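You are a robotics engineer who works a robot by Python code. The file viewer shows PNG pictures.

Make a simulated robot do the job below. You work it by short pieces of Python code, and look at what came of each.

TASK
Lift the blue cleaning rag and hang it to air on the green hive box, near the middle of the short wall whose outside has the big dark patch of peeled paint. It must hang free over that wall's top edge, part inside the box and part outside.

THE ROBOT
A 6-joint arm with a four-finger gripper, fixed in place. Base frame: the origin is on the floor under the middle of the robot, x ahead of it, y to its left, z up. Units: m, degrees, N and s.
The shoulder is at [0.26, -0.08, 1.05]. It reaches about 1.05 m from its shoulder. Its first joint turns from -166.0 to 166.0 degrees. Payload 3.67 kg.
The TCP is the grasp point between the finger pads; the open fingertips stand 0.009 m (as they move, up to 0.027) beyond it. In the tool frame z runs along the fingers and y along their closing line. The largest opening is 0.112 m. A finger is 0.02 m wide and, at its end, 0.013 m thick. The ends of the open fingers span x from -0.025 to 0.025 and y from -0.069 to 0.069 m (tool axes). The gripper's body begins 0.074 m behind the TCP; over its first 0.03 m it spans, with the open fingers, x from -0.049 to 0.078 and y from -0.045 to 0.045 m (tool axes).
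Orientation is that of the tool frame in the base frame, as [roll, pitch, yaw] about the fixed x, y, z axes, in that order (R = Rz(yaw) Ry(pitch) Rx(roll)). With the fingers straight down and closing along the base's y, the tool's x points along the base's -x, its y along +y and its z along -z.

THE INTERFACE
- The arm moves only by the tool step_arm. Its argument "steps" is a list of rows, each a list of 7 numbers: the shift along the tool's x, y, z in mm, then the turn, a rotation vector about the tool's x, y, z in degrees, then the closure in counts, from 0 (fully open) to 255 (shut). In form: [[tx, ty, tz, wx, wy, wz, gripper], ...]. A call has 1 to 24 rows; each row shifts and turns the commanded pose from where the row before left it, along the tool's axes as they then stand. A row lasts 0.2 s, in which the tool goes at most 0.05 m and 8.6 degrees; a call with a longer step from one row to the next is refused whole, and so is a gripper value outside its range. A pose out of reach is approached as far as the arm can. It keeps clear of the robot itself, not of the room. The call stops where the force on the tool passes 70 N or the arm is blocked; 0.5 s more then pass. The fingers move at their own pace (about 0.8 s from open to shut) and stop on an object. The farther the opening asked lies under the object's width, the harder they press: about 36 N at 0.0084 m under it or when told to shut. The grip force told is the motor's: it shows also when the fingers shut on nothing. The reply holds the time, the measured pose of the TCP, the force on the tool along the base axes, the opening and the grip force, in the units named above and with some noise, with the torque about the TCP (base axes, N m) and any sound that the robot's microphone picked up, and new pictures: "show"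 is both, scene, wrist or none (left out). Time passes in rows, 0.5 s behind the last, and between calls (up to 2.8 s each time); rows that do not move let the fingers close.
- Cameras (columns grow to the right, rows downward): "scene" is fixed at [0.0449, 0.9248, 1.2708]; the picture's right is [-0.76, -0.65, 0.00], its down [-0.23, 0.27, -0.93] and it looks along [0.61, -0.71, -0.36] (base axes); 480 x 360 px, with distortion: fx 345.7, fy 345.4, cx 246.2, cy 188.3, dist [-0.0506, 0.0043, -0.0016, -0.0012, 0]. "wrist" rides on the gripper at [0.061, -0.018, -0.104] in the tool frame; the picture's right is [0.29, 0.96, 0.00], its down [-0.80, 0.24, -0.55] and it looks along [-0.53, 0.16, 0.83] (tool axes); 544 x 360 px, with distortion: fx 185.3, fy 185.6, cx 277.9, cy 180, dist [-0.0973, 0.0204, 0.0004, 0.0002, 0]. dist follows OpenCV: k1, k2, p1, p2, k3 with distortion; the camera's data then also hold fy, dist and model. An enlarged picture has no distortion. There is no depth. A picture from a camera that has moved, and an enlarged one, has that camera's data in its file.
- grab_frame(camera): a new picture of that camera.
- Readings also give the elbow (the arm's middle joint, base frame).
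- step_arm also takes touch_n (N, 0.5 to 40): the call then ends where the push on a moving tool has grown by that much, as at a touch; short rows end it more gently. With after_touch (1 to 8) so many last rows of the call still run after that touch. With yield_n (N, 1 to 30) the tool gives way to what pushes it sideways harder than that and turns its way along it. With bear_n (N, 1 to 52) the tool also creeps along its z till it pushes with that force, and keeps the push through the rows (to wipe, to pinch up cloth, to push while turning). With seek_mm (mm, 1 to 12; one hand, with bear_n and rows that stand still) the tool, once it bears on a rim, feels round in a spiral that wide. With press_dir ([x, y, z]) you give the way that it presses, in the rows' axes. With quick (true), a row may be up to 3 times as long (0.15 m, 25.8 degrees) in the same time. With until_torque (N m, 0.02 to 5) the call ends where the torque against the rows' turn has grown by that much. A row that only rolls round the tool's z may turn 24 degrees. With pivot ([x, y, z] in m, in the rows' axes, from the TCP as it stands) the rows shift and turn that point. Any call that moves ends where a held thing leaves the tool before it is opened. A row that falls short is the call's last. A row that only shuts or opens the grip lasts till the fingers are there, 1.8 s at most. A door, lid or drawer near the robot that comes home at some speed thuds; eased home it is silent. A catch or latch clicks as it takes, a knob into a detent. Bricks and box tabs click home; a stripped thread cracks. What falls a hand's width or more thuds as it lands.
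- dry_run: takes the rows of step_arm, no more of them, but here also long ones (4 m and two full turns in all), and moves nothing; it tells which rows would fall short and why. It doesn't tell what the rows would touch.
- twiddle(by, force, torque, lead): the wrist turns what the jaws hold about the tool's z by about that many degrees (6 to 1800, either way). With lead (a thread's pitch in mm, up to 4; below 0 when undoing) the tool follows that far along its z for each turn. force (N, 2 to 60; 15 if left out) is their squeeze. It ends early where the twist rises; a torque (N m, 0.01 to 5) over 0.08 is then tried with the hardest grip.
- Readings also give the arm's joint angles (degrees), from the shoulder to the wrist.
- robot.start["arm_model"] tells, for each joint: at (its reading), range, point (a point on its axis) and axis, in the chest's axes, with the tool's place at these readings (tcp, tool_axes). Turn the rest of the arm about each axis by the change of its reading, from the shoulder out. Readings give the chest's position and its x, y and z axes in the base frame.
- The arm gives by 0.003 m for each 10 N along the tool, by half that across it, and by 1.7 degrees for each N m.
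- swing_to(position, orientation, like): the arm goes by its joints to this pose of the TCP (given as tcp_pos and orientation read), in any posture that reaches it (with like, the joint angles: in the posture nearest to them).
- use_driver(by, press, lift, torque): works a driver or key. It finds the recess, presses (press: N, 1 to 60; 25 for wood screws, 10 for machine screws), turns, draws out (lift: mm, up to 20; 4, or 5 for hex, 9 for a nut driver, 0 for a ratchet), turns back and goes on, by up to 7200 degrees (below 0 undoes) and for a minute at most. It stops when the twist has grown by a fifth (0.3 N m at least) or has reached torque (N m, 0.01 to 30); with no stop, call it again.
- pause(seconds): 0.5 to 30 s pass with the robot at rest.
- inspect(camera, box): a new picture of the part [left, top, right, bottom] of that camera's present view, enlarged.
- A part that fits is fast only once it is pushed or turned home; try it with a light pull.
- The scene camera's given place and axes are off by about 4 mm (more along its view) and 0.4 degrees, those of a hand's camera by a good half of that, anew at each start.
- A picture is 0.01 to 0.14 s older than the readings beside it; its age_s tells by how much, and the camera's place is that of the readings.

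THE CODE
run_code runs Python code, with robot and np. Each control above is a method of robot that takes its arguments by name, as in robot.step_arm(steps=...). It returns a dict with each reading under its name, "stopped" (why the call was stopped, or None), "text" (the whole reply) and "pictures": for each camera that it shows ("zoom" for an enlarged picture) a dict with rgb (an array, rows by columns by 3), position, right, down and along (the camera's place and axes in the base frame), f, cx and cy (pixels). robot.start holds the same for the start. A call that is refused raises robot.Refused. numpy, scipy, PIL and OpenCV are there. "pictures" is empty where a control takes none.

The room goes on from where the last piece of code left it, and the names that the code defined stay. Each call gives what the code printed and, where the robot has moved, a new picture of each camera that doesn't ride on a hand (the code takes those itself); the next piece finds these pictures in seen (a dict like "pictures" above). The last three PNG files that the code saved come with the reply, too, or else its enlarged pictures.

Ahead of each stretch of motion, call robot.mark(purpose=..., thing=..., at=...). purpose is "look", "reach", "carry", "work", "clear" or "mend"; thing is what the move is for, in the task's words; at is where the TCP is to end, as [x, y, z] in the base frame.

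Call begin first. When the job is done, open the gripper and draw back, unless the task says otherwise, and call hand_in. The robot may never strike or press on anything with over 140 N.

Request:
begin()

```text
The code runs in /workdir/runs/start0.
clock: 0.0
tcp_pos: [0.3019, 0.4161, 1.2127]
orientation: [179.9, -0.1, 180.0]
ft_force: [0.2, -0.2, 0.2]
wrist_torque: [0.02, -0.04, -0.02]
grip_width: 0.1117
grip_force: 0.0
joint angles: [-93.2, 10.1, 0.0, 87.4, 0.0, 82.3, 93.3]
elbow: [0.2551, 0.0324, 1.4576]
chest position: [0.261, 0.0018, 1.0488]
chest axes: [[1.0, 0.0004, -0.001], [-0.0004, 1.0, -0.0008], [0.001, 0.0008, 1.0]]
at 0 s; pictures: scene
```

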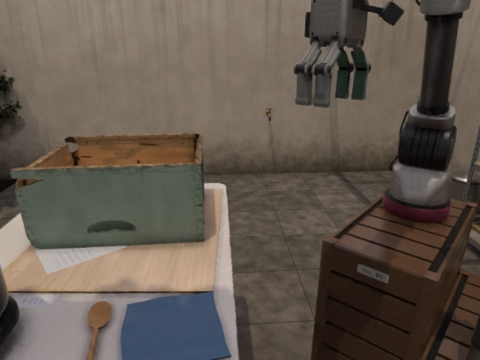

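```python
from PIL import Image
import cv2
print(robot.start.keys())
print(robot.start['arm_model'])
r=robot.grab_frame(camera='wrist'); w0=r['pictures']['wrist']
print({k:v for k,v in w0.items() if k!='rgb'})
r=robot.grab_frame(camera='scene'); s0=r['pictures']['scene']
print({k:v for k,v in s0.items() if k!='rgb'})
Image.fromarray(w0['rgb']).resize((1632,1080),Image.LANCZOS).save('w0.png')
Image.fromarray(s0['rgb']).resize((1440,1080),Image.LANCZOS).save('s0.png')
```

```text
dict_keys(['stopped', 'text', 'clock', 'tcp_pos', 'orientation', 'ft_force', 'wrist_torque', 'grip_width', 'grip_force', 'joint angles', 'elbow', 'chest position', 'chest axes', 'pictures', 'arm_model'])
{'at': [-93.22, 10.08, 0.0, 87.44, 0.0, 82.31, 93.27], 'range': [[-164.0, 164.0], [-84.0, 118.0], [0.0, 0.0], [2.0, 147.0], [-164.0, 164.0], [-115.0, 115.0], [-172.0, 172.0]], 'point': [[-0.0009, -0.0807, -0.149], [-0.0011, -0.0808, 0.001], [-0.0025, -0.0587, 0.1262], [-0.0079, 0.0323, 0.4115], [-0.0149, 0.1566, 0.4356], [0.0397, 0.4136, 0.4024], [0.0398, 0.4139, 0.3324]], 'axis': [[0.001, 0.0008, -1.0], [-0.9984, -0.0562, -0.0011], [0.0, 0.0, 0.0], [-0.9984, -0.0562, -0.0011], [-0.0556, 0.9899, -0.1301], [-0.9984, -0.0562, -0.0011], [0.0009, 0.0038, -1.0]], 'slides': [False, False, False, False, False, False, False], 'tcp': [0.0399, 0.4145, 0.1659], 'tool_axes': [[-1.0, 0.0009, -0.0009], [0.0008, 1.0, 0.0038], [0.0009, 0.0038, -1.0]]}
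{'position': array([0.2419, 0.3978, 1.3166]), 'right': array([-0.2874,  0.9578,  0.0026]), 'down': array([0.7978, 0.2378, 0.554 ]), 'along': array([ 0.53  ,  0.1612, -0.8325]), 'f': 185.3, 'cx': 277.9, 'cy': 180.0, 'fy': 185.6, 'dist': array([-0.0973,  0.0204,  0.0004,  0.0002,  0.    ]), 'model': 'radial', 'age_s': 0.11}
{'position': array([0.0449, 0.9248, 1.2708]), 'right': array([-0.7604, -0.6495,  0.    ]), 'down': array([-0.2336,  0.2735, -0.9331]), 'along': array([ 0.606 , -0.7095, -0.3597]), 'f': 345.7, 'cx': 246.2, 'cy': 188.3, 'fy': 345.4, 'dist': array([-0.0506,  0.0043, -0.0016, -0.0012,  0.    ]), 'model': 'radial', 'age_s': 0.085}
at 0 s; pictures: w0.png, s0.png
```

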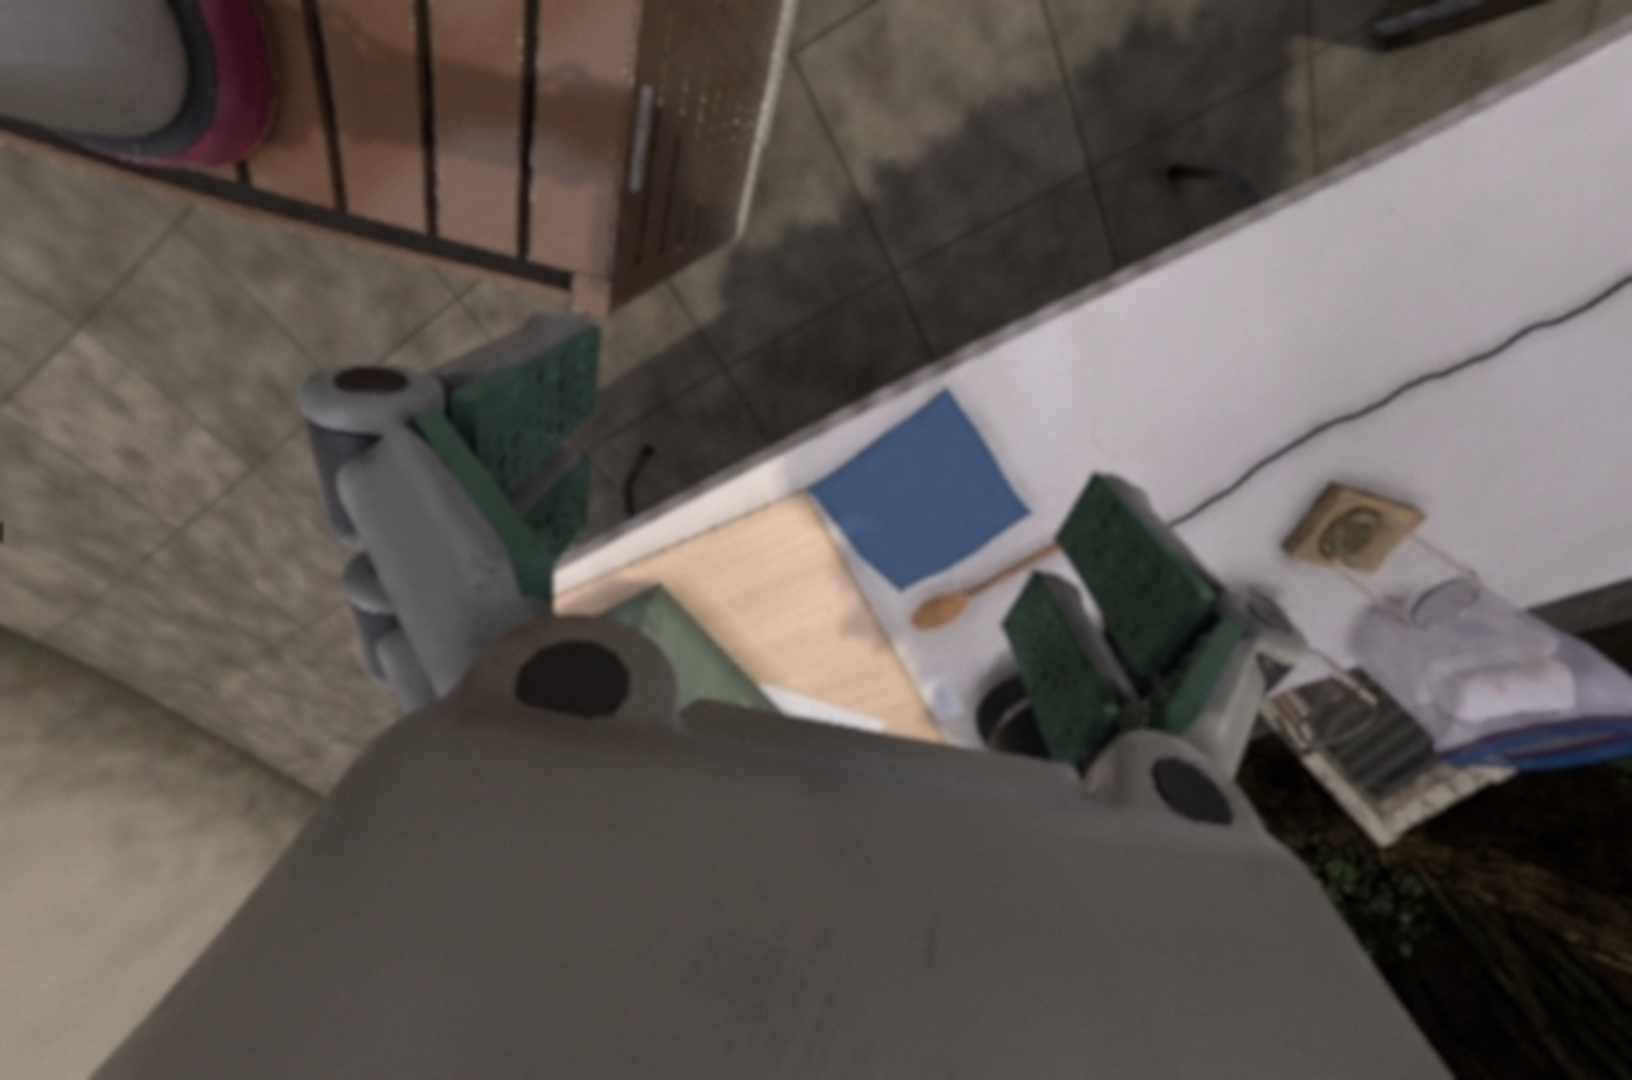

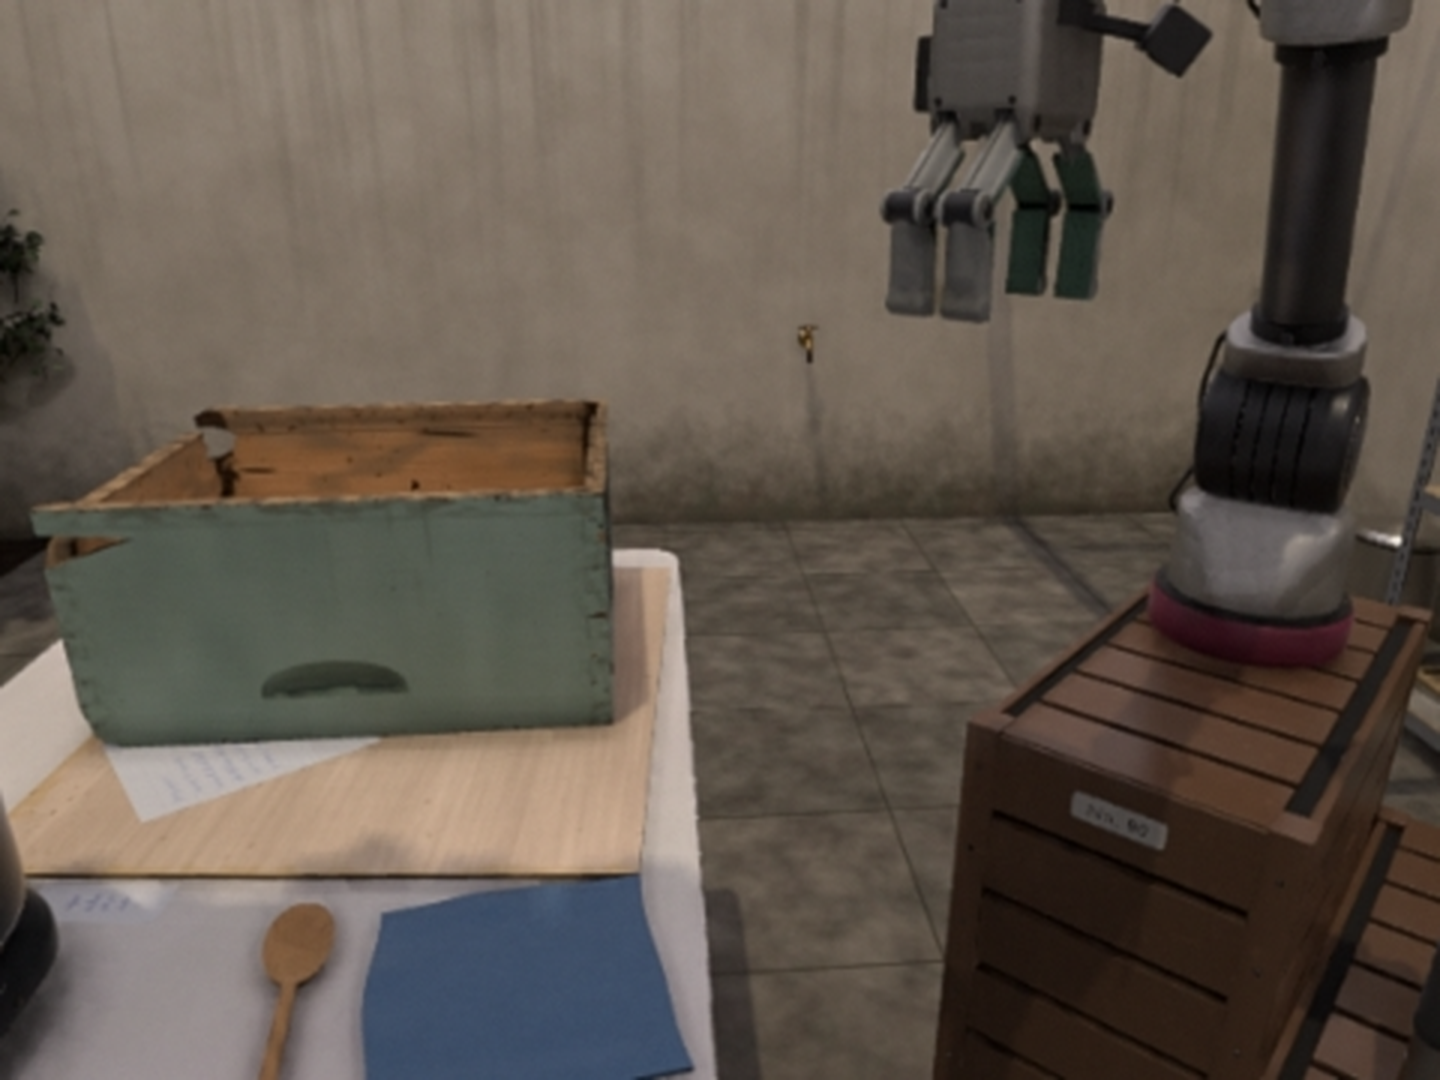

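```python
def zoom(cam,box,name):
    r=robot.inspect(camera=cam,box=box); p=r['pictures']['zoom']
    Image.fromarray(p['rgb']).save(name); print(name,p['rgb'].shape,{k:v for k,v in p.items() if k!='rgb'}); return p
z1=zoom('scene',[0,110,220,275],'z1.png')
z2=zoom('wrist',[170,110,370,260],'z2.png')
z3=zoom('scene',[70,240,250,360],'z3.png')
```

```text
z1.png (358, 480, 3) {'position': array([0.0449, 0.9248, 1.2708]), 'right': array([-0.7604, -0.6495,  0.    ]), 'down': array([-0.2336,  0.2735, -0.9331]), 'along': array([ 0.606 , -0.7095, -0.3597]), 'f': 729.9, 'cx': 534.8, 'cy': 169.0, 'age_s': 0.085}
z2.png (358, 544, 3) {'position': array([0.2419, 0.3978, 1.3166]), 'right': array([-0.2874,  0.9578,  0.0026]), 'down': array([0.7978, 0.2378, 0.554 ]), 'along': array([ 0.53  ,  0.1612, -0.8325]), 'f': 422.1, 'cx': 291.9, 'cy': 166.9, 'age_s': 0.11}
z3.png (358, 480, 3) {'position': array([0.0449, 0.9248, 1.2708]), 'right': array([-0.7604, -0.6495,  0.    ]), 'down': array([-0.2336,  0.2735, -0.9331]), 'along': array([ 0.606 , -0.7095, -0.3597]), 'f': 898.7, 'cx': 469.7, 'cy': -118.1, 'age_s': 0.085}
at 0 s; pictures: z1.png, z2.png, z3.png
```

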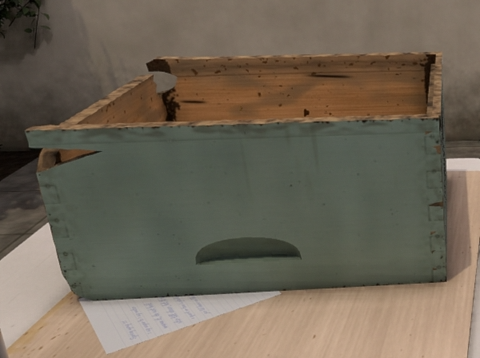

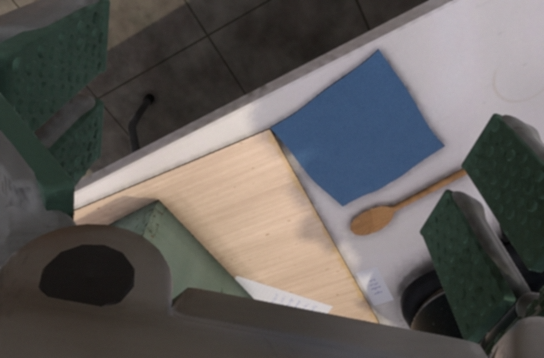

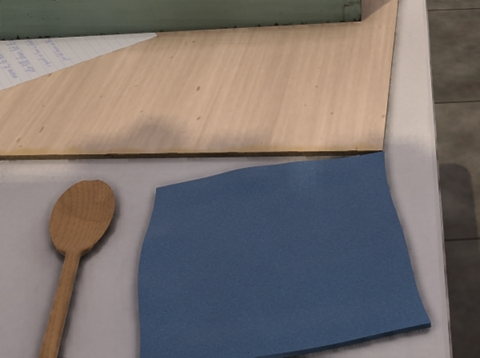

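```python
def ray(p,u,v):
    if 'dist' in p:
        K=np.array([[p['f'],0,p['cx']],[0,p.get('fy',p['f']),p['cy']],[0,0,1]])
        x,y=cv2.undistortPointsIter(np.array([[[u,v]]],float),K,np.array(p['dist']),None,None,(3,100,1e-9))[0,0]
    else:
        x=(u-p['cx'])/p['f']; y=(v-p['cy'])/p['f']
    d=x*np.array(p['right'])+y*np.array(p['down'])+np.array(p['along'])
    return np.array(p['position']),d/np.linalg.norm(d)
def tri(*obs):
    A=np.zeros((3,3));b=np.zeros(3);rs=[ray(*o) for o in obs]
    for o,d in rs:
        M=np.eye(3)-np.outer(d,d);A+=M;b+=M@o
    X=np.linalg.solve(A,b)
    return X.round(4),[round(float(np.linalg.norm(np.cross(X-o,d))),4) for o,d in rs]
def onz(p,u,v,z):
    o,d=ray(p,u,v); return (o+d*(z-o[2])/d[2]).round(4)
def proj(p,X):
    X=np.atleast_2d(np.array(X,float))-np.array(p['position'])
    c=np.stack([X@np.array(p['right']),X@np.array(p['down']),X@np.array(p['along'])],1)
    K=np.array([[p['f'],0,p['cx']],[0,p.get('fy',p['f']),p['cy']],[0,0,1]])
    return cv2.projectPoints(c,np.zeros(3),np.zeros(3),K,np.array(p.get('dist',np.zeros(5)),float))[0][:,0]
print('rag A',tri((z3,383,152),(z2,272,130)))
print('rag B',tri((z3,156,187),(z2,343,205)))
print('rag D',tri((z3,430,324),(z2,379,49)))
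print('board corner',tri((z3,383,149),(z2,272,128)))
print('box bottom',tri((z3,361,21),(z2,159,200)),tri((z1,446,281),(z2,159,200)))
print('paper',tri((z1,106,353),(z2,333,307)))
print('paper2',tri((z1,282,292),(z2,236,276)))
print('spoon',tri((z3,83,215),(z2,372,220)))
```

```text
rag A (array([0.5488, 0.4593, 0.7431]), [0.0014, 0.0014])
rag B (array([0.6625, 0.6191, 0.7404]), [0.0024, 0.0024])
rag D (array([0.3869, 0.5692, 0.7377]), [0.0004, 0.0004])
board corner (array([0.5463, 0.4589, 0.746 ]), [0.0009, 0.0009])
box bottom (array([0.7369, 0.3095, 0.7439]), [0.0002, 0.0002]) (array([0.7367, 0.3099, 0.7452]), [0.0005, 0.0005])
paper (array([0.9246, 0.6947, 0.7419]), [0.002, 0.002])
paper2 (array([0.888 , 0.4782, 0.7435]), [0.0019, 0.0019])
spoon (array([0.6764, 0.679 , 0.7432]), [0.0011, 0.0011])
at 0 s; pictures: none, as the robot has not moved
```

```python
print('rag C',onz(z2,444,146,0.74))
print('box bottom left',onz(z1,79,299,0.745), 'right',onz(z1,446,281,0.745))
# top of near right corner
o,d=ray(z1,441,117)
B=np.array([0.737,0.31]); t=(B-o[:2])@d[:2]/(d[:2]@d[:2]); print(o+t*d)
z4=zoom('scene',[150,120,230,180],'z4.png')
z5=zoom('scene',[0,125,100,200],'z5.png')
z6=zoom('scene',[140,160,260,250],'z6.png')
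```

```text
rag C [0.5016 0.7298 0.74  ]
box bottom left [1.084  0.6696 0.745 ] right [0.7378 0.3095 0.745 ]
[0.73432032 0.30700962 0.99017127]
z4.png (358, 480, 3) {'position': array([0.0449, 0.9248, 1.2708]), 'right': array([-0.7604, -0.6495,  0.    ]), 'down': array([-0.2336,  0.2735, -0.9331]), 'along': array([ 0.606 , -0.7095, -0.3597]), 'f': 2055.0, 'cx': 575.1, 'cy': 407.8, 'age_s': 0.085}
z5.png (358, 480, 3) {'position': array([0.0449, 0.9248, 1.2708]), 'right': array([-0.7604, -0.6495,  0.    ]), 'down': array([-0.2336,  0.2735, -0.9331]), 'along': array([ 0.606 , -0.7095, -0.3597]), 'f': 1580.6, 'cx': 1153.4, 'cy': 298.9, 'age_s': 0.085}
z6.png (358, 480, 3) {'position': array([0.0449, 0.9248, 1.2708]), 'right': array([-0.7604, -0.6495,  0.    ]), 'down': array([-0.2336,  0.2735, -0.9331]), 'along': array([ 0.606 , -0.7095, -0.3597]), 'f': 1367.4, 'cx': 423.7, 'cy': 112.2, 'age_s': 0.085}
at 0 s; pictures: z4.png, z5.png, z6.png
```

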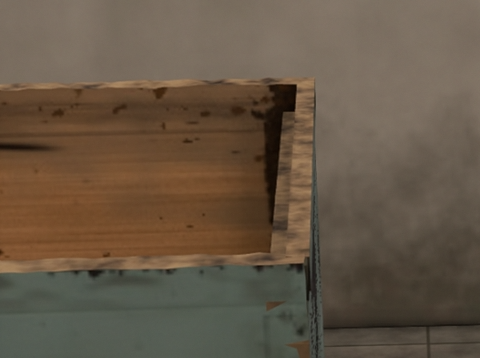

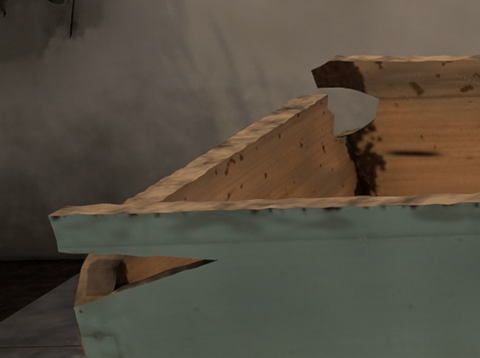

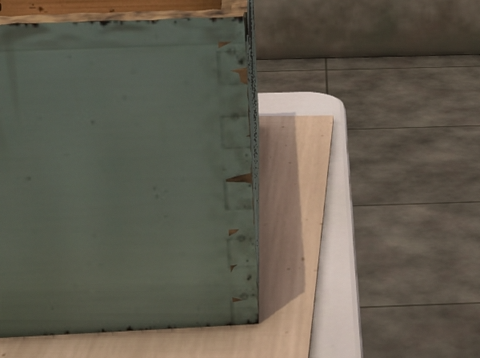

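```python
for z in (0.985,0.99,0.995):
    print(z,'near right outer',onz(z4,310,257,z),'near right inner',onz(z4,286,254,z),'far right outer',onz(z4,315,79,z),'far right inner',onz(z4,297,84,z),'near left',onz(z5,49,215,z),'far left',onz(z5,335,57,z))
z7=zoom('wrist',[180,180,270,250],'z7.png')
z8=zoom('wrist',[260,120,360,205],'z8.png')
z9=zoom('scene',[280,0,420,115],'z9.png')
```

```text
0.985 near right outer [0.7527 0.2911 0.985 ] near right inner [0.7651 0.2952 0.985 ] far right outer [1.0496 0.0133 0.985 ] far right inner [1.047  0.0316 0.985 ] near left [1.1043 0.6758 0.985 ] far left [1.4093 0.3779 0.985 ]
0.99 near right outer [0.7403 0.3021 0.99  ] near right inner [0.7525 0.3062 0.99  ] far right outer [1.032  0.0292 0.99  ] far right inner [1.0295 0.0472 0.99  ] near left [1.0857 0.6802 0.99  ] far left [1.3855 0.3874 0.99  ]
0.995 near right outer [0.7279 0.3132 0.995 ] near right inner [0.7399 0.3172 0.995 ] far right outer [1.0144 0.0452 0.995 ] far right inner [1.012  0.0628 0.995 ] near left [1.0672 0.6845 0.995 ] far left [1.3616 0.397  0.995 ]
z7.png (358, 544, 3) {'position': array([0.2419, 0.3978, 1.3166]), 'right': array([-0.2874,  0.9578,  0.0026]), 'down': array([0.7978, 0.2378, 0.554 ]), 'along': array([ 0.53  ,  0.1612, -0.8325]), 'f': 912.6, 'cx': 542.8, 'cy': -0.1, 'age_s': 0.11}
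z8.png (358, 544, 3) {'position': array([0.2419, 0.3978, 1.3166]), 'right': array([-0.2874,  0.9578,  0.0026]), 'down': array([0.7978, 0.2378, 0.554 ]), 'along': array([ 0.53  ,  0.1612, -0.8325]), 'f': 762.1, 'cx': 135.3, 'cy': 253.7, 'age_s': 0.11}
z9.png (358, 480, 3) {'position': array([0.0449, 0.9248, 1.2708]), 'right': array([-0.7604, -0.6495,  0.    ]), 'down': array([-0.2336,  0.2735, -0.9331]), 'along': array([ 0.606 , -0.7095, -0.3597]), 'f': 1033.5, 'cx': -78.3, 'cy': 578.1, 'age_s': 0.085}
at 0 s; pictures: z7.png, z8.png, z9.png
```

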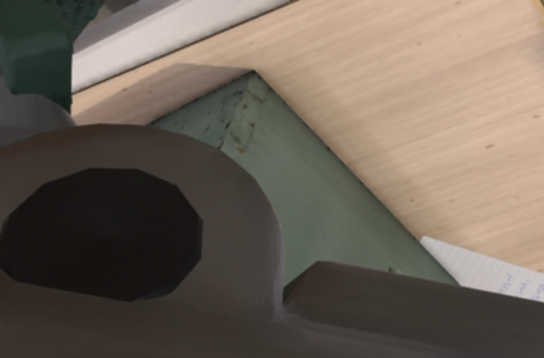

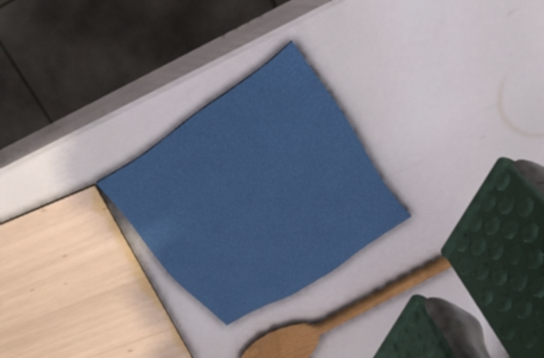

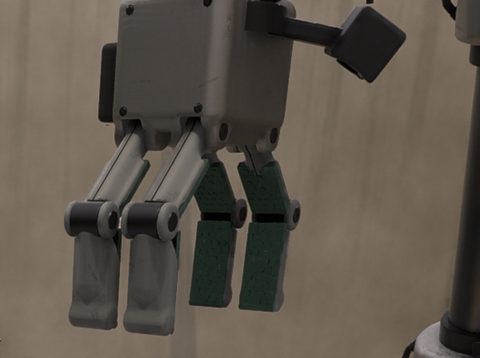

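```python
za=zoom('scene',[112,285,192,345],'za.png')
zb=zoom('scene',[165,305,239,360],'zb.png')
zc=zoom('scene',[160,275,240,335],'zc.png')
```

```text
za.png (358, 480, 3) {'position': array([0.0449, 0.9248, 1.2708]), 'right': array([-0.7604, -0.6495,  0.    ]), 'down': array([-0.2336,  0.2735, -0.9331]), 'along': array([ 0.606 , -0.7095, -0.3597]), 'f': 1980.2, 'cx': 787.3, 'cy': -558.3, 'age_s': 0.085}
zb.png (358, 480, 3) {'position': array([0.0449, 0.9248, 1.2708]), 'right': array([-0.7604, -0.6495,  0.    ]), 'down': array([-0.2336,  0.2735, -0.9331]), 'along': array([ 0.606 , -0.7095, -0.3597]), 'f': 2165.1, 'cx': 520.6, 'cy': -737.2, 'age_s': 0.085}
zc.png (358, 480, 3) {'position': array([0.0449, 0.9248, 1.2708]), 'right': array([-0.7604, -0.6495,  0.    ]), 'down': array([-0.2336,  0.2735, -0.9331]), 'along': array([ 0.606 , -0.7095, -0.3597]), 'f': 2008.3, 'cx': 511.5, 'cy': -506.7, 'age_s': 0.085}
at 0 s; pictures: za.png, zb.png, zc.png
```

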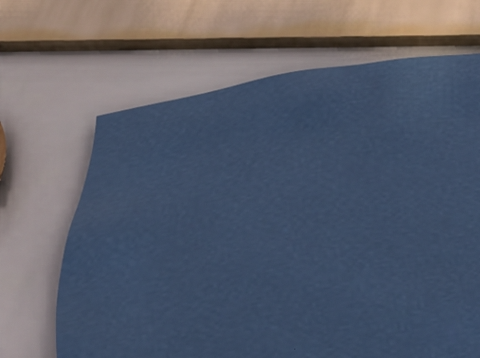

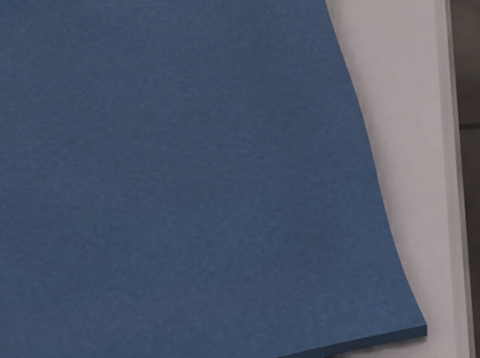

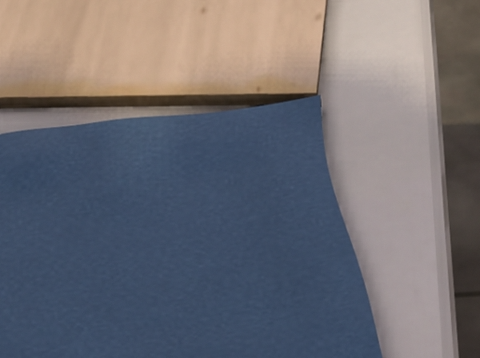

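```python
from scipy.spatial.transform import Rotation as Rot, Slerp
def outline(p,z=0.74):
    im=p['rgb'].astype(int); m=((im[...,2]-im[...,0]>25)&(im[...,2]>im[...,1]+10)).astype(np.uint8)
    c=max(cv2.findContours(m,cv2.RETR_EXTERNAL,cv2.CHAIN_APPROX_NONE)[0],key=cv2.contourArea)[:,0]
    return np.array([onz(p,u,v,z) for u,v in c])
O=outline(z8)
a=np.radians(55); eu=np.array([np.cos(a),np.sin(a),0]); ev=np.array([-np.sin(a),np.cos(a),0])
U=O@eu;V=O@ev
print(U.min(),U.max(),V.min(),V.max())
for v in np.arange(V.min(),V.max(),0.02):
    s=abs(V-v)<0.003; print(round(v,3),U[s].min().round(3),U[s].max().round(3))
for u in np.arange(U.min(),U.max(),0.02):
    s=abs(U-u)<0.003; print('u',round(u,3),V[s].min().round(3),V[s].max().round(3))
O2=outline(z3);U2=O2@eu;V2=O2@ev
for v in np.arange(V2.min(),V2.max(),0.02):
    s=abs(V2-v)<0.003; print('scene',round(v,3),U2[s].min().round(3),U2[s].max().round(3))
print('spoon',[ (onz(z8,*q,0.742)@eu,onz(z8,*q,0.742)@ev) for q in [(290,325),(380,290)]])
def pose(r): return np.array(r['tcp_pos']),Rot.from_euler('xyz',r['orientation'],degrees=True)
def Rdown(ydeg,tilt=0):
    a=np.radians(ydeg); y=np.array([np.cos(a),np.sin(a),0]); z=np.array([0,0,-1.]); x=np.cross(y,z)
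    return Rot.from_matrix(np.stack([x,y,z],1))*Rot.from_rotvec([np.radians(tilt),0,0])
def rows_from(P0,R0,Ps,Rs,Gs):
    rows=[];p,R=np.array(P0),R0
    for P,Q,g in zip(Ps,Rs,Gs):
        t=R.inv().apply(np.array(P)-p)*1000; w=(R.inv()*Q).as_rotvec(degrees=True)
        rows.append([*map(float,t),*map(float,w),int(round(g))]); p,R=np.array(P),Q
    return rows
```

```text
0.6872280544685572 0.8941163018242093 -0.19601115645027356 0.010081723185713052
-0.196 0.769 0.836
-0.176 0.689 0.887
-0.156 0.691 0.888
-0.136 0.692 0.891
-0.116 0.691 0.894
-0.096 0.69 0.894
-0.076 0.69 0.894
-0.056 0.69 0.891
-0.036 0.69 0.889
-0.016 0.69 0.887
0.004 0.687 0.886
u 0.687 -0.188 0.009
u 0.707 -0.189 0.009
u 0.727 -0.189 0.01
u 0.747 -0.191 0.01
u 0.767 -0.193 0.01
u 0.787 -0.195 0.009
u 0.807 -0.196 0.007
u 0.827 -0.195 0.006
u 0.847 -0.193 0.006
u 0.867 -0.191 0.007
u 0.887 -0.188 0.007
scene -0.197 0.767 0.835
scene -0.177 0.691 0.888
scene -0.157 0.693 0.89
scene -0.137 0.694 0.893
scene -0.117 0.693 0.895
scene -0.097 0.692 0.896
scene -0.077 0.691 0.895
scene -0.057 0.691 0.893
scene -0.037 0.691 0.891
scene -0.017 0.691 0.889
scene 0.003 0.689 0.846
spoon [(np.float64(0.9233839950847664), np.float64(-0.13998463351845508)), (np.float64(0.9398382408380037), np.float64(-0.051554447514511534))]
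at 0 s; pictures: none, as the robot has not moved
```

```python
def bez(C,n,ease=True):
    C=np.array(C,float); t=np.linspace(0,1,600)[:,None]
    from math import comb
    k=len(C)-1; Pp=sum(comb(k,i)*(1-t)**(k-i)*t**i*C[i] for i in range(k+1))
    L=np.r_[0,np.cumsum(np.linalg.norm(np.diff(Pp,axis=0),axis=1))]
    s=np.arange(1,n+1)/n
    if ease: s=3*s**2-2*s**3
    return np.stack([np.interp(s*L[-1],L,Pp[:,j]) for j in range(3)],1),s
ez=np.array([0,0,1.])
P0,R0=pose(robot.start)
G=0.852*eu-0.093*ev; Rg=Rdown(55)
Ppre=G+0.795*ez
Ps,s=bez([P0,G+1.02*ez,Ppre],19)
Rs=Slerp([0,1],Rot.concatenate([R0,Rg]))(np.clip(s/0.9,0,1))
rows=rows_from(P0,R0,Ps,Rs,np.clip(s/0.85,0,1)*140)
d=robot.dry_run(steps=rows); print(d['text'])
print(np.round(rows,1))
```

```text
every row is in reach
[[-3.00e+00  2.60e+00  2.20e+00  0.00e+00 -0.00e+00  3.00e-01  1.00e+00]
 [-8.60e+00  7.50e+00  6.40e+00  0.00e+00 -0.00e+00  9.00e-01  5.00e+00]
 [-1.32e+01  1.19e+01  1.03e+01  0.00e+00 -0.00e+00  1.40e+00  1.10e+01]
 [-1.68e+01  1.60e+01  1.39e+01  0.00e+00 -0.00e+00  1.80e+00  1.90e+01]
 [-1.93e+01  1.96e+01  1.73e+01  0.00e+00 -0.00e+00  2.20e+00  2.80e+01]
 [-2.07e+01  2.27e+01  2.06e+01  0.00e+00 -0.00e+00  2.50e+00  3.90e+01]
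 [-2.10e+01  2.51e+01  2.38e+01  0.00e+00 -0.00e+00  2.80e+00  5.10e+01]
 [-2.03e+01  2.68e+01  2.68e+01  0.00e+00 -0.00e+00  2.90e+00  6.30e+01]
 [-1.87e+01  2.75e+01  2.96e+01  0.00e+00 -0.00e+00  3.00e+00  7.60e+01]
 [-1.63e+01  2.70e+01  3.21e+01  0.00e+00 -0.00e+00  3.10e+00  8.90e+01]
 [-1.34e+01  2.52e+01  3.41e+01  0.00e+00 -0.00e+00  3.00e+00  1.02e+02]
 [-1.03e+01  2.21e+01  3.53e+01  0.00e+00 -0.00e+00  2.90e+00  1.14e+02]
 [-7.30e+00  1.80e+01  3.55e+01  0.00e+00 -0.00e+00  2.80e+00  1.26e+02]
 [-4.70e+00  1.33e+01  3.42e+01  0.00e+00 -0.00e+00  2.50e+00  1.36e+02]
 [-2.60e+00  8.60e+00  3.12e+01  0.00e+00 -0.00e+00  2.20e+00  1.40e+02]
 [-1.20e+00  4.70e+00  2.66e+01  0.00e+00 -0.00e+00  6.00e-01  1.40e+02]
 [-5.00e-01  1.90e+00  2.04e+01  0.00e+00  0.00e+00  0.00e+00  1.40e+02]
 [-1.00e-01  5.00e-01  1.30e+01  0.00e+00  0.00e+00  0.00e+00  1.40e+02]
 [-0.00e+00  0.00e+00  4.60e+00  0.00e+00  0.00e+00  0.00e+00  1.40e+02]]
at 0 s; pictures: scene
```

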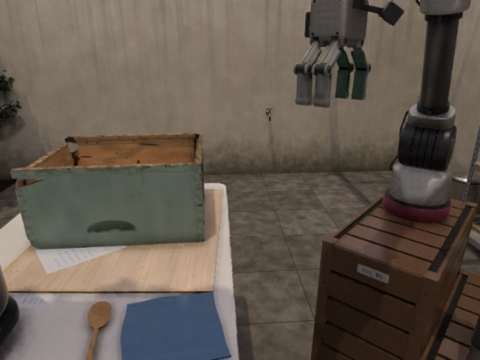

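```python
np.set_printoptions(suppress=True,precision=4)
def show(p,name,k=2):
    im=Image.fromarray(p['rgb']); im.resize((im.width*k,im.height*k),Image.LANCZOS).save(name)
robot.mark(purpose='reach',thing='blue cleaning rag',at=[float(x) for x in G+0.762*ez])
r=robot.step_arm(steps=rows,show='wrist'); print(r['text'])
w1=r['pictures']['wrist']; show(w1,'w1.png')
zz=zoom('scene',[70,240,230,360],'zz.png')
```

```text
clock: 4.8
tcp_pos: [0.5651, 0.6454, 0.7964]
orientation: [179.9, -0.1, 145.0]
ft_force: [0.2, -0.1, 0.0]
wrist_torque: [0.01, 0.03, 0.01]
grip_width: 0.049
grip_force: 0.0
joint angles: [-72.2, 72.6, 0.0, 39.1, 0.0, 68.1, 107.2]
elbow: [0.3862, 0.3149, 1.1409]
joints allow a turn about the tool's z of: [60.0, -280.0]
chest position: [0.2622, 0.0031, 1.0488]
chest axes: [[1.0, 0.0, -0.0013], [0.0, 1.0, -0.0018], [0.0013, 0.0018, 1.0]]
zz.png (358, 480, 3) {'position': array([0.0449, 0.9248, 1.2708]), 'right': array([-0.7604, -0.6495,  0.    ]), 'down': array([-0.2336,  0.2735, -0.9331]), 'along': array([ 0.606 , -0.7095, -0.3597]), 'f': 992.2, 'cx': 522.5, 'cy': -149.0, 'age_s': 0.093}
at 5 s; pictures: scene, w1.png, zz.png
```

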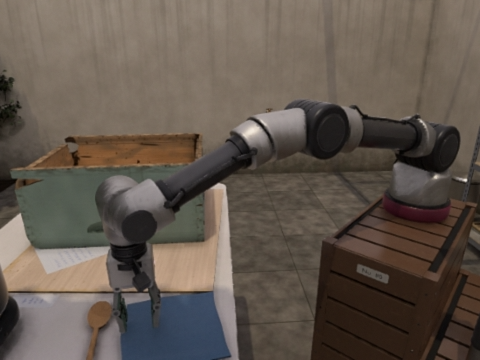

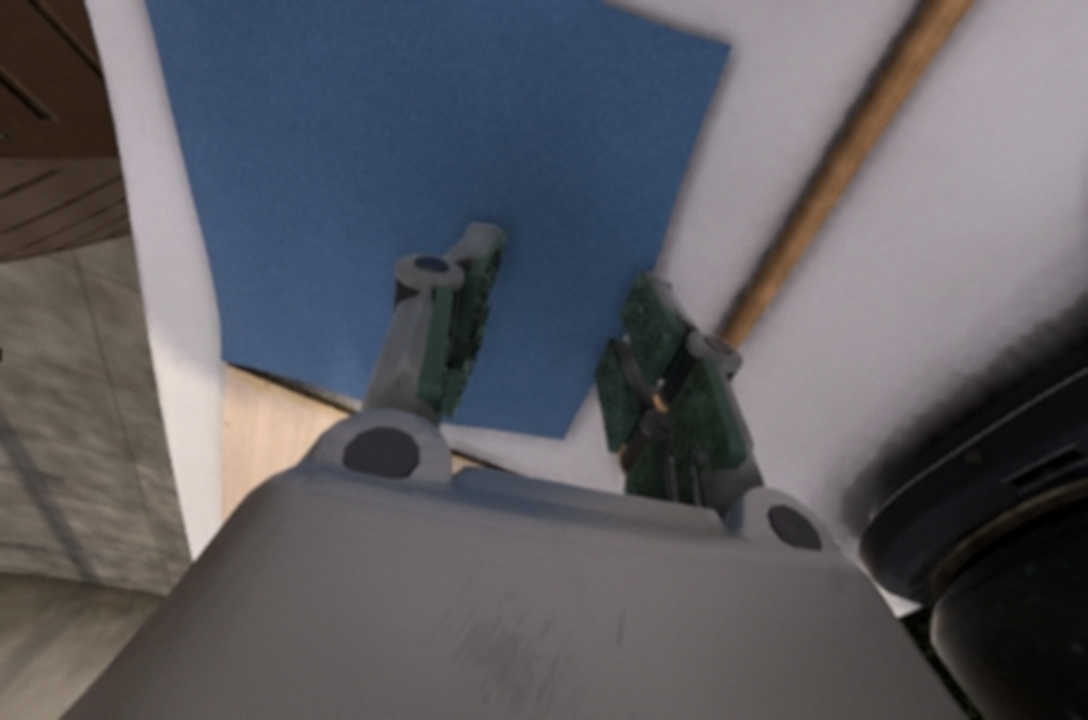

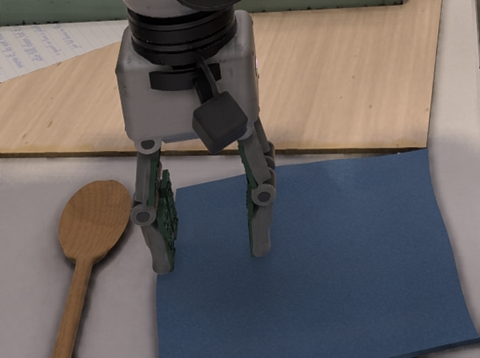

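```python
print('C',tri((w1,731/2-.25,45/2-.25),(z8,410,215)),'B',tri((w1,564/2-.25,438/2-.25),(za,96,116)),tri((w1,564/2-.25,438/2-.25),(z8,227,324)),'A',tri((w1,222/2,359/2),(zc,320,95)))
for q in [(731,45),(700,135),(660,255),(590,390),(564,438),(222,359)]:
    X=onz(w1,q[0]/2-.25,q[1]/2-.25,0.741); print(X@eu,X@ev)
print(pose(r)[0]@eu,pose(r)[0]@ev)
```

```text
C (array([0.4997, 0.7293, 0.742 ]), [0.001, 0.001]) B (array([0.669 , 0.6165, 0.7352]), [0.0015, 0.0015]) (array([0.6613, 0.6177, 0.7411]), [0.0001, 0.0001]) A (array([0.5461, 0.4588, 0.7448]), [0.0005, 0.0005])
0.8849411134320437 0.010109686328215827
0.8874766623863596 -0.019488810111641892
0.8924971151252651 -0.06797844873987265
0.8880352893014882 -0.14825560682558403
0.8854110304035273 -0.18757091256312683
0.6849041019513644 -0.1881886849154195
0.8528087735660915 -0.09271658820674411
at 5 s; pictures: none, as the robot has not moved
```

```python
rows=[[0,-0.7,5,0,0,0,140]]*4+[[0,0,4,0,0,0,140]]*2+[[0,0,2,0,0,0,140]]*8
r=robot.step_arm(steps=rows,touch_n=4,show='wrist'); print(r['text'])
w2=r['pictures']['wrist']; show(w2,'w2.png')
zz=zoom('scene',[90,270,210,360],'zz.png')
```

```text
clock: 6.9
tcp_pos: [0.564, 0.6423, 0.7713]
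orientation: [179.9, -0.1, 145.0]
ft_force: [-0.2, -1.0, 3.1]
wrist_torque: [-0.02, -0.02, -0.02]
grip_width: 0.049
grip_force: 0.2
joint angles: [-72.3, 74.2, 0.0, 39.8, 0.0, 65.9, 107.3]
elbow: [0.3827, 0.3166, 1.1238]
joints allow a turn about the tool's z of: [60.0, -280.0]
chest position: [0.2622, 0.003, 1.0488]
chest axes: [[1.0, 0.0, -0.0013], [0.0, 1.0, -0.0017], [0.0013, 0.0017, 1.0]]
stopped in row 8: the force on the tool changed by as much as was asked; the commanded pose now lies on the row's line, as far along as the tool got
zz.png (358, 480, 3) {'position': array([0.0449, 0.9248, 1.2708]), 'right': array([-0.7604, -0.6495,  0.    ]), 'down': array([-0.2336,  0.2735, -0.9331]), 'along': array([ 0.606 , -0.7095, -0.3597]), 'f': 1316.4, 'cx': 613.2, 'cy': -312.8, 'age_s': 0.091}
at 7 s; pictures: scene, w2.png, zz.png
```

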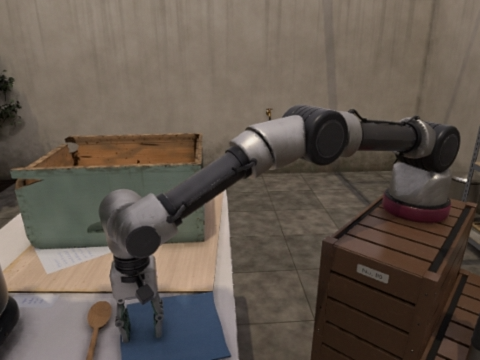

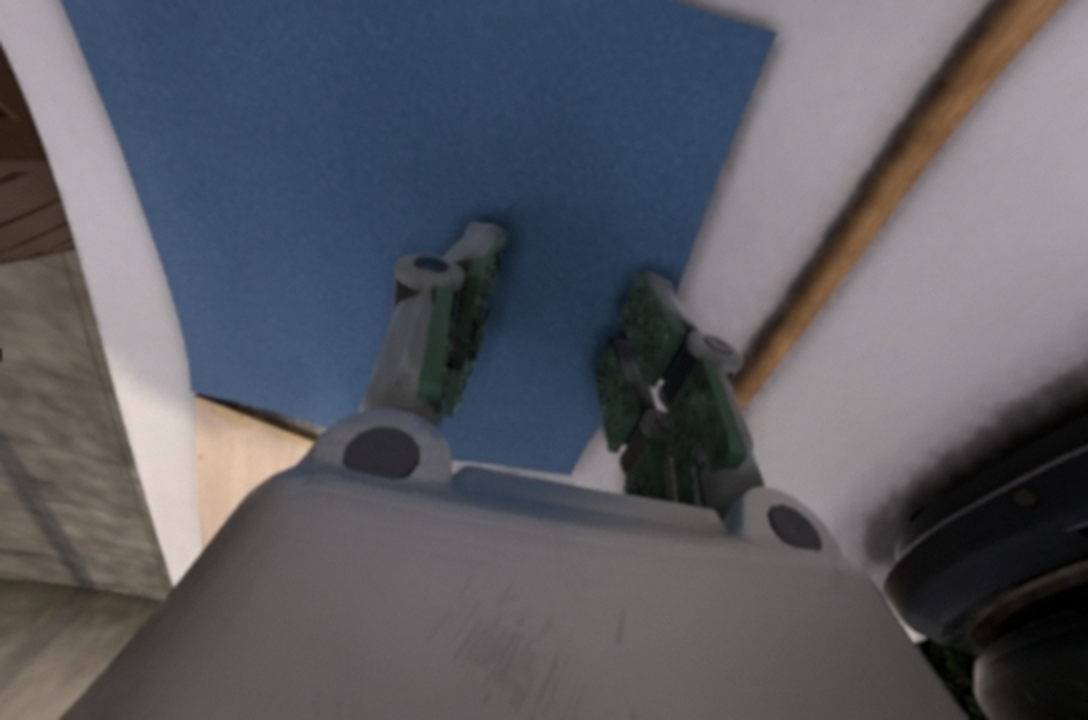

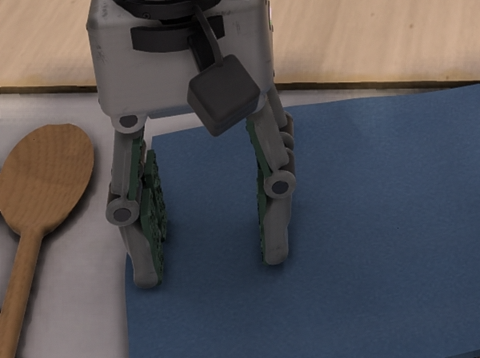

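```python
robot.mark(purpose='reach',thing='blue cleaning rag',at=[0.564,0.642,0.771])
rows=[[0,0,0,0,0,0,g] for g in (140,140,170,200,230,255,255)]
r=robot.step_arm(steps=rows,bear_n=7,show='wrist'); print(r['text'])
w3=r['pictures']['wrist']; show(w3,'w3.png')
zz=zoom('scene',[90,255,230,360],'zz.png')
```

```text
clock: 10.4
tcp_pos: [0.5619, 0.643, 0.77]
orientation: [180.0, 0.1, 145.2]
ft_force: [0.5, -1.5, 6.3]
mean force: [0.15, -0.81, 6.2]
wrist_torque: [0.02, -0.03, 0.01]
grip_width: 0.0043
grip_force: 35.8
joint angles: [-72.4, 74.4, 0.0, 39.7, -0.2, 65.8, 107.4]
elbow: [0.3872, 0.3186, 1.1271]
joints allow a turn about the tool's z of: [60.0, -280.0]
chest position: [0.2621, 0.0027, 1.0488]
chest axes: [[1.0, 0.0, -0.0012], [0.0, 1.0, -0.0015], [0.0012, 0.0015, 1.0]]
zz.png (358, 480, 3) {'position': array([0.0449, 0.9248, 1.2708]), 'right': array([-0.7604, -0.6495,  0.    ]), 'down': array([-0.2336,  0.2735, -0.9331]), 'along': array([ 0.606 , -0.7095, -0.3597]), 'f': 1133.8, 'cx': 528.5, 'cy': -219.7, 'age_s': 0.099}
at 10 s; pictures: scene, w3.png, zz.png
```

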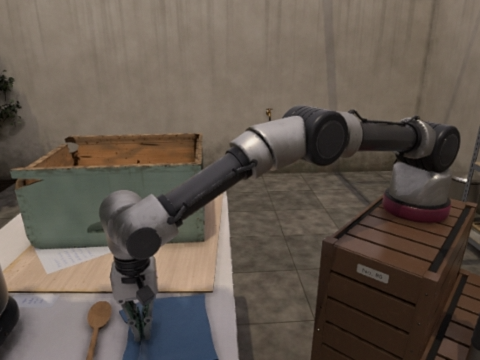

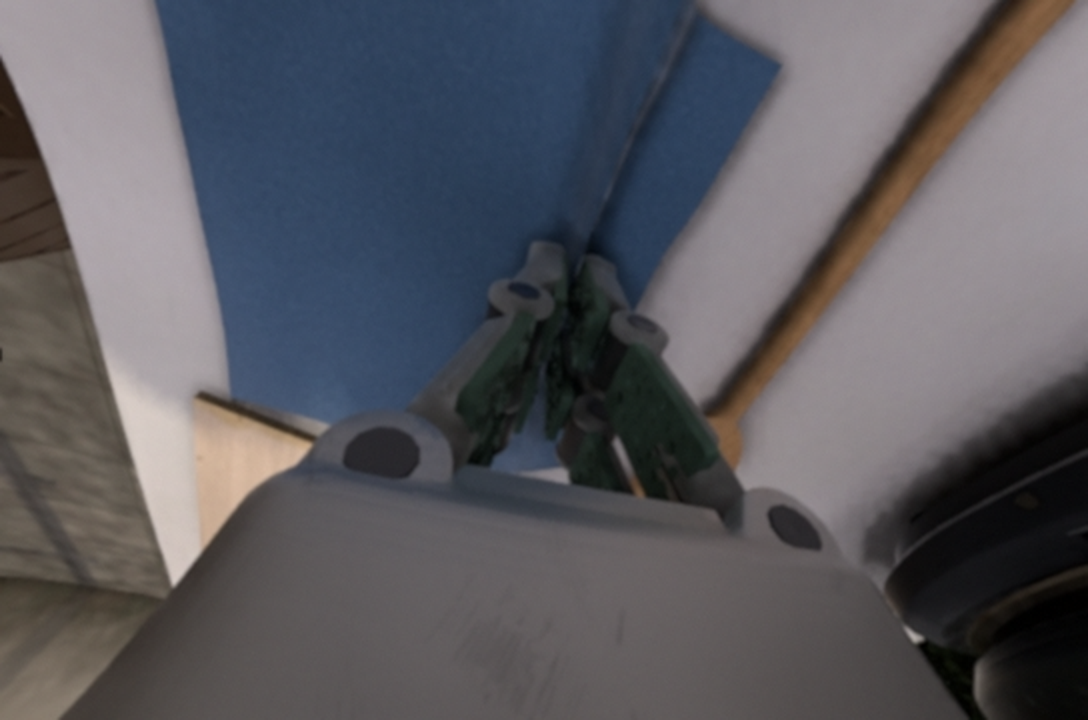

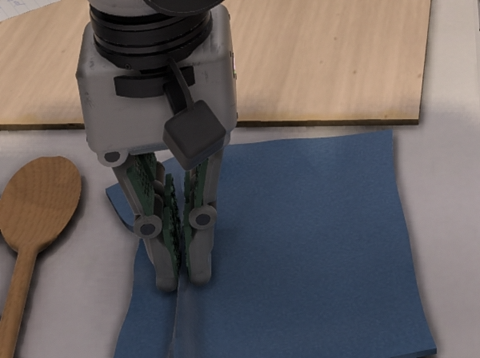

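```python
W1=np.array([0.736,0.306,0]);W2=np.array([1.027,0.034,0])
et=(W2-W1)/np.linalg.norm(W2-W1); en=np.array([-et[1],et[0],0]); WM=(W1+W2)/2
def wc(X): X=np.array(X); return np.array([(X-WM)@et,(X-WM)@en,X[2]]).round(4)
def cw(t,n,z): return WM+t*et+n*en+z*ez
print(np.degrees(np.arctan2(en[1],en[0])),[wc(onz(s0,*q,0.74)) for q in [(226,188),(238,355)]])
P0,R0=pose(r); print(wc(P0))
P1=cw(-0.50,0.015,1.02)
Ps,s=bez([P0,P0+0.06*ez,cw(-0.555,0.04,0.95),P1],12)
Rw=Rdown(np.degrees(np.arctan2(en[1],en[0])))
Rs=Slerp([0,1],Rot.concatenate([R0,Rw]))(s*0.5)
rows=rows_from(P0,R0,Ps,Rs,[255]*12)
robot.mark(purpose='carry',thing='blue cleaning rag',at=[float(x) for x in P1])
r=robot.step_arm(steps=rows,show='wrist'); print(r['text'])
w4=r['pictures']['wrist']; show(w4,'w4.png')
zz=zoom('scene',[110,150,290,285],'zz.png')
```

```text
46.93287177971585 [array([ 0.2549, -0.0886,  0.74  ]), array([-0.6359, -0.0597,  0.74  ])]
[-0.5565  0.1273  0.77  ]
clock: 13.4
tcp_pos: [0.5292, 0.5214, 1.0166]
orientation: [-179.8, -0.1, 140.8]
ft_force: [0.3, 0.0, -0.7]
wrist_torque: [0.02, -0.04, 0.07]
grip_width: 0.0043
grip_force: 36.4
joint angles: [-72.0, 37.6, 0.0, 74.8, 0.1, 67.6, 111.1]
elbow: [0.3494, 0.1928, 1.3641]
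joints allow a turn about the tool's z of: [60.0, -280.0]
chest position: [0.2622, 0.0026, 1.0488]
chest axes: [[1.0, 0.0, -0.0013], [0.0, 1.0, -0.0013], [0.0013, 0.0013, 1.0]]
zz.png (358, 480, 3) {'position': array([0.0449, 0.9248, 1.2708]), 'right': array([-0.7604, -0.6495,  0.    ]), 'down': array([-0.2336,  0.2735, -0.9331]), 'along': array([ 0.606 , -0.7095, -0.3597]), 'f': 906.9, 'cx': 362.8, 'cy': 101.0, 'age_s': 0.117}
at 14 s; pictures: scene, w4.png, zz.png
```

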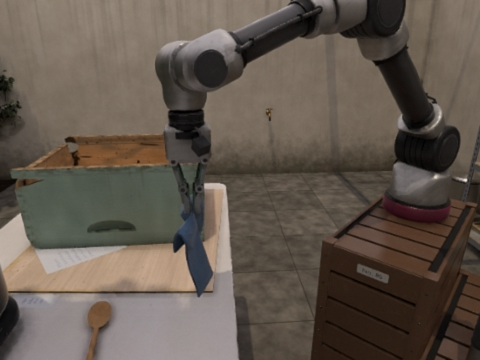

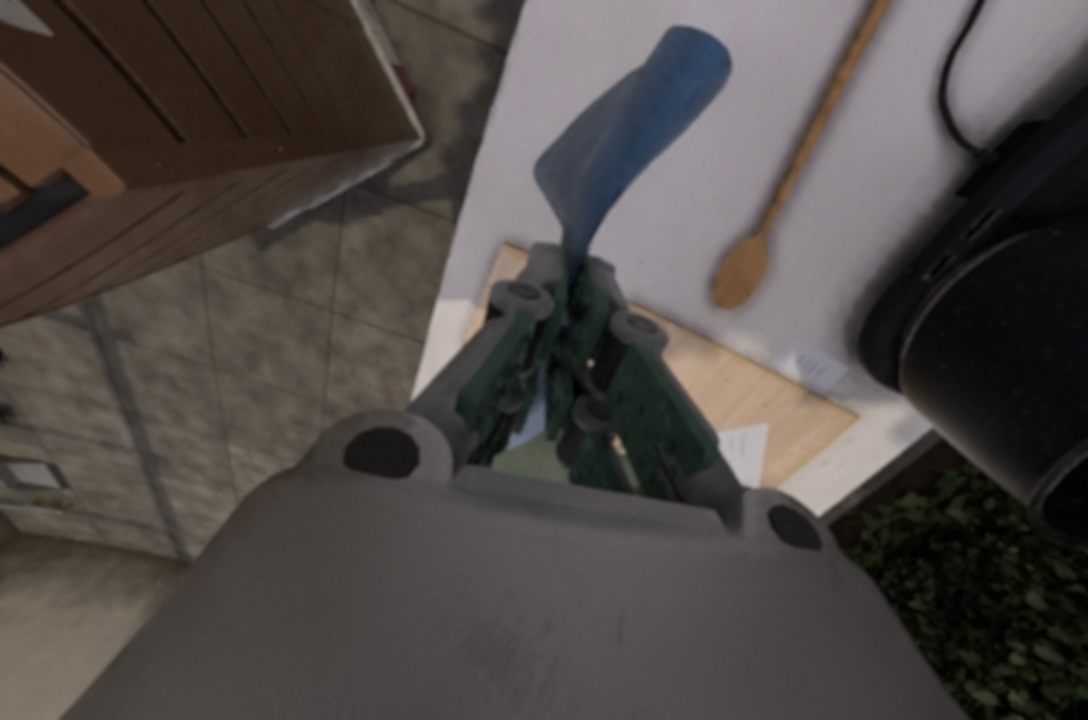

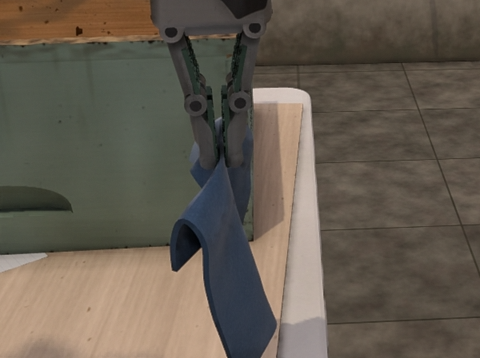

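```python
zd=zoom('scene',[130,190,270,300],'zd.png')
ze=zoom('wrist',[230,0,400,140],'ze.png')
def ont(p,u,v,t):
    o,d=ray(p,u,v); k=(t-(o-WM)@et)/(d@et); return wc(o+k*d)
print(wc(pose(r)[0]))
```

```text
zd.png (358, 480, 3) {'position': array([0.0449, 0.9248, 1.2708]), 'right': array([-0.7604, -0.6495,  0.    ]), 'down': array([-0.2336,  0.2735, -0.9331]), 'along': array([ 0.606 , -0.7095, -0.3597]), 'f': 1110.6, 'cx': 390.0, 'cy': -5.5, 'age_s': 0.088}
ze.png (358, 544, 3) {'position': array([0.4712, 0.5458, 1.1205]), 'right': array([ 0.3804,  0.9248, -0.0017]), 'down': array([ 0.7706, -0.3159,  0.5536]), 'along': array([ 0.5114, -0.2119, -0.8327]), 'f': 411.5, 'cx': 178.5, 'cy': 447.7, 'age_s': 0.113}
[-0.4973  0.0161  1.0166]
at 16 s; pictures: zd.png, ze.png
```

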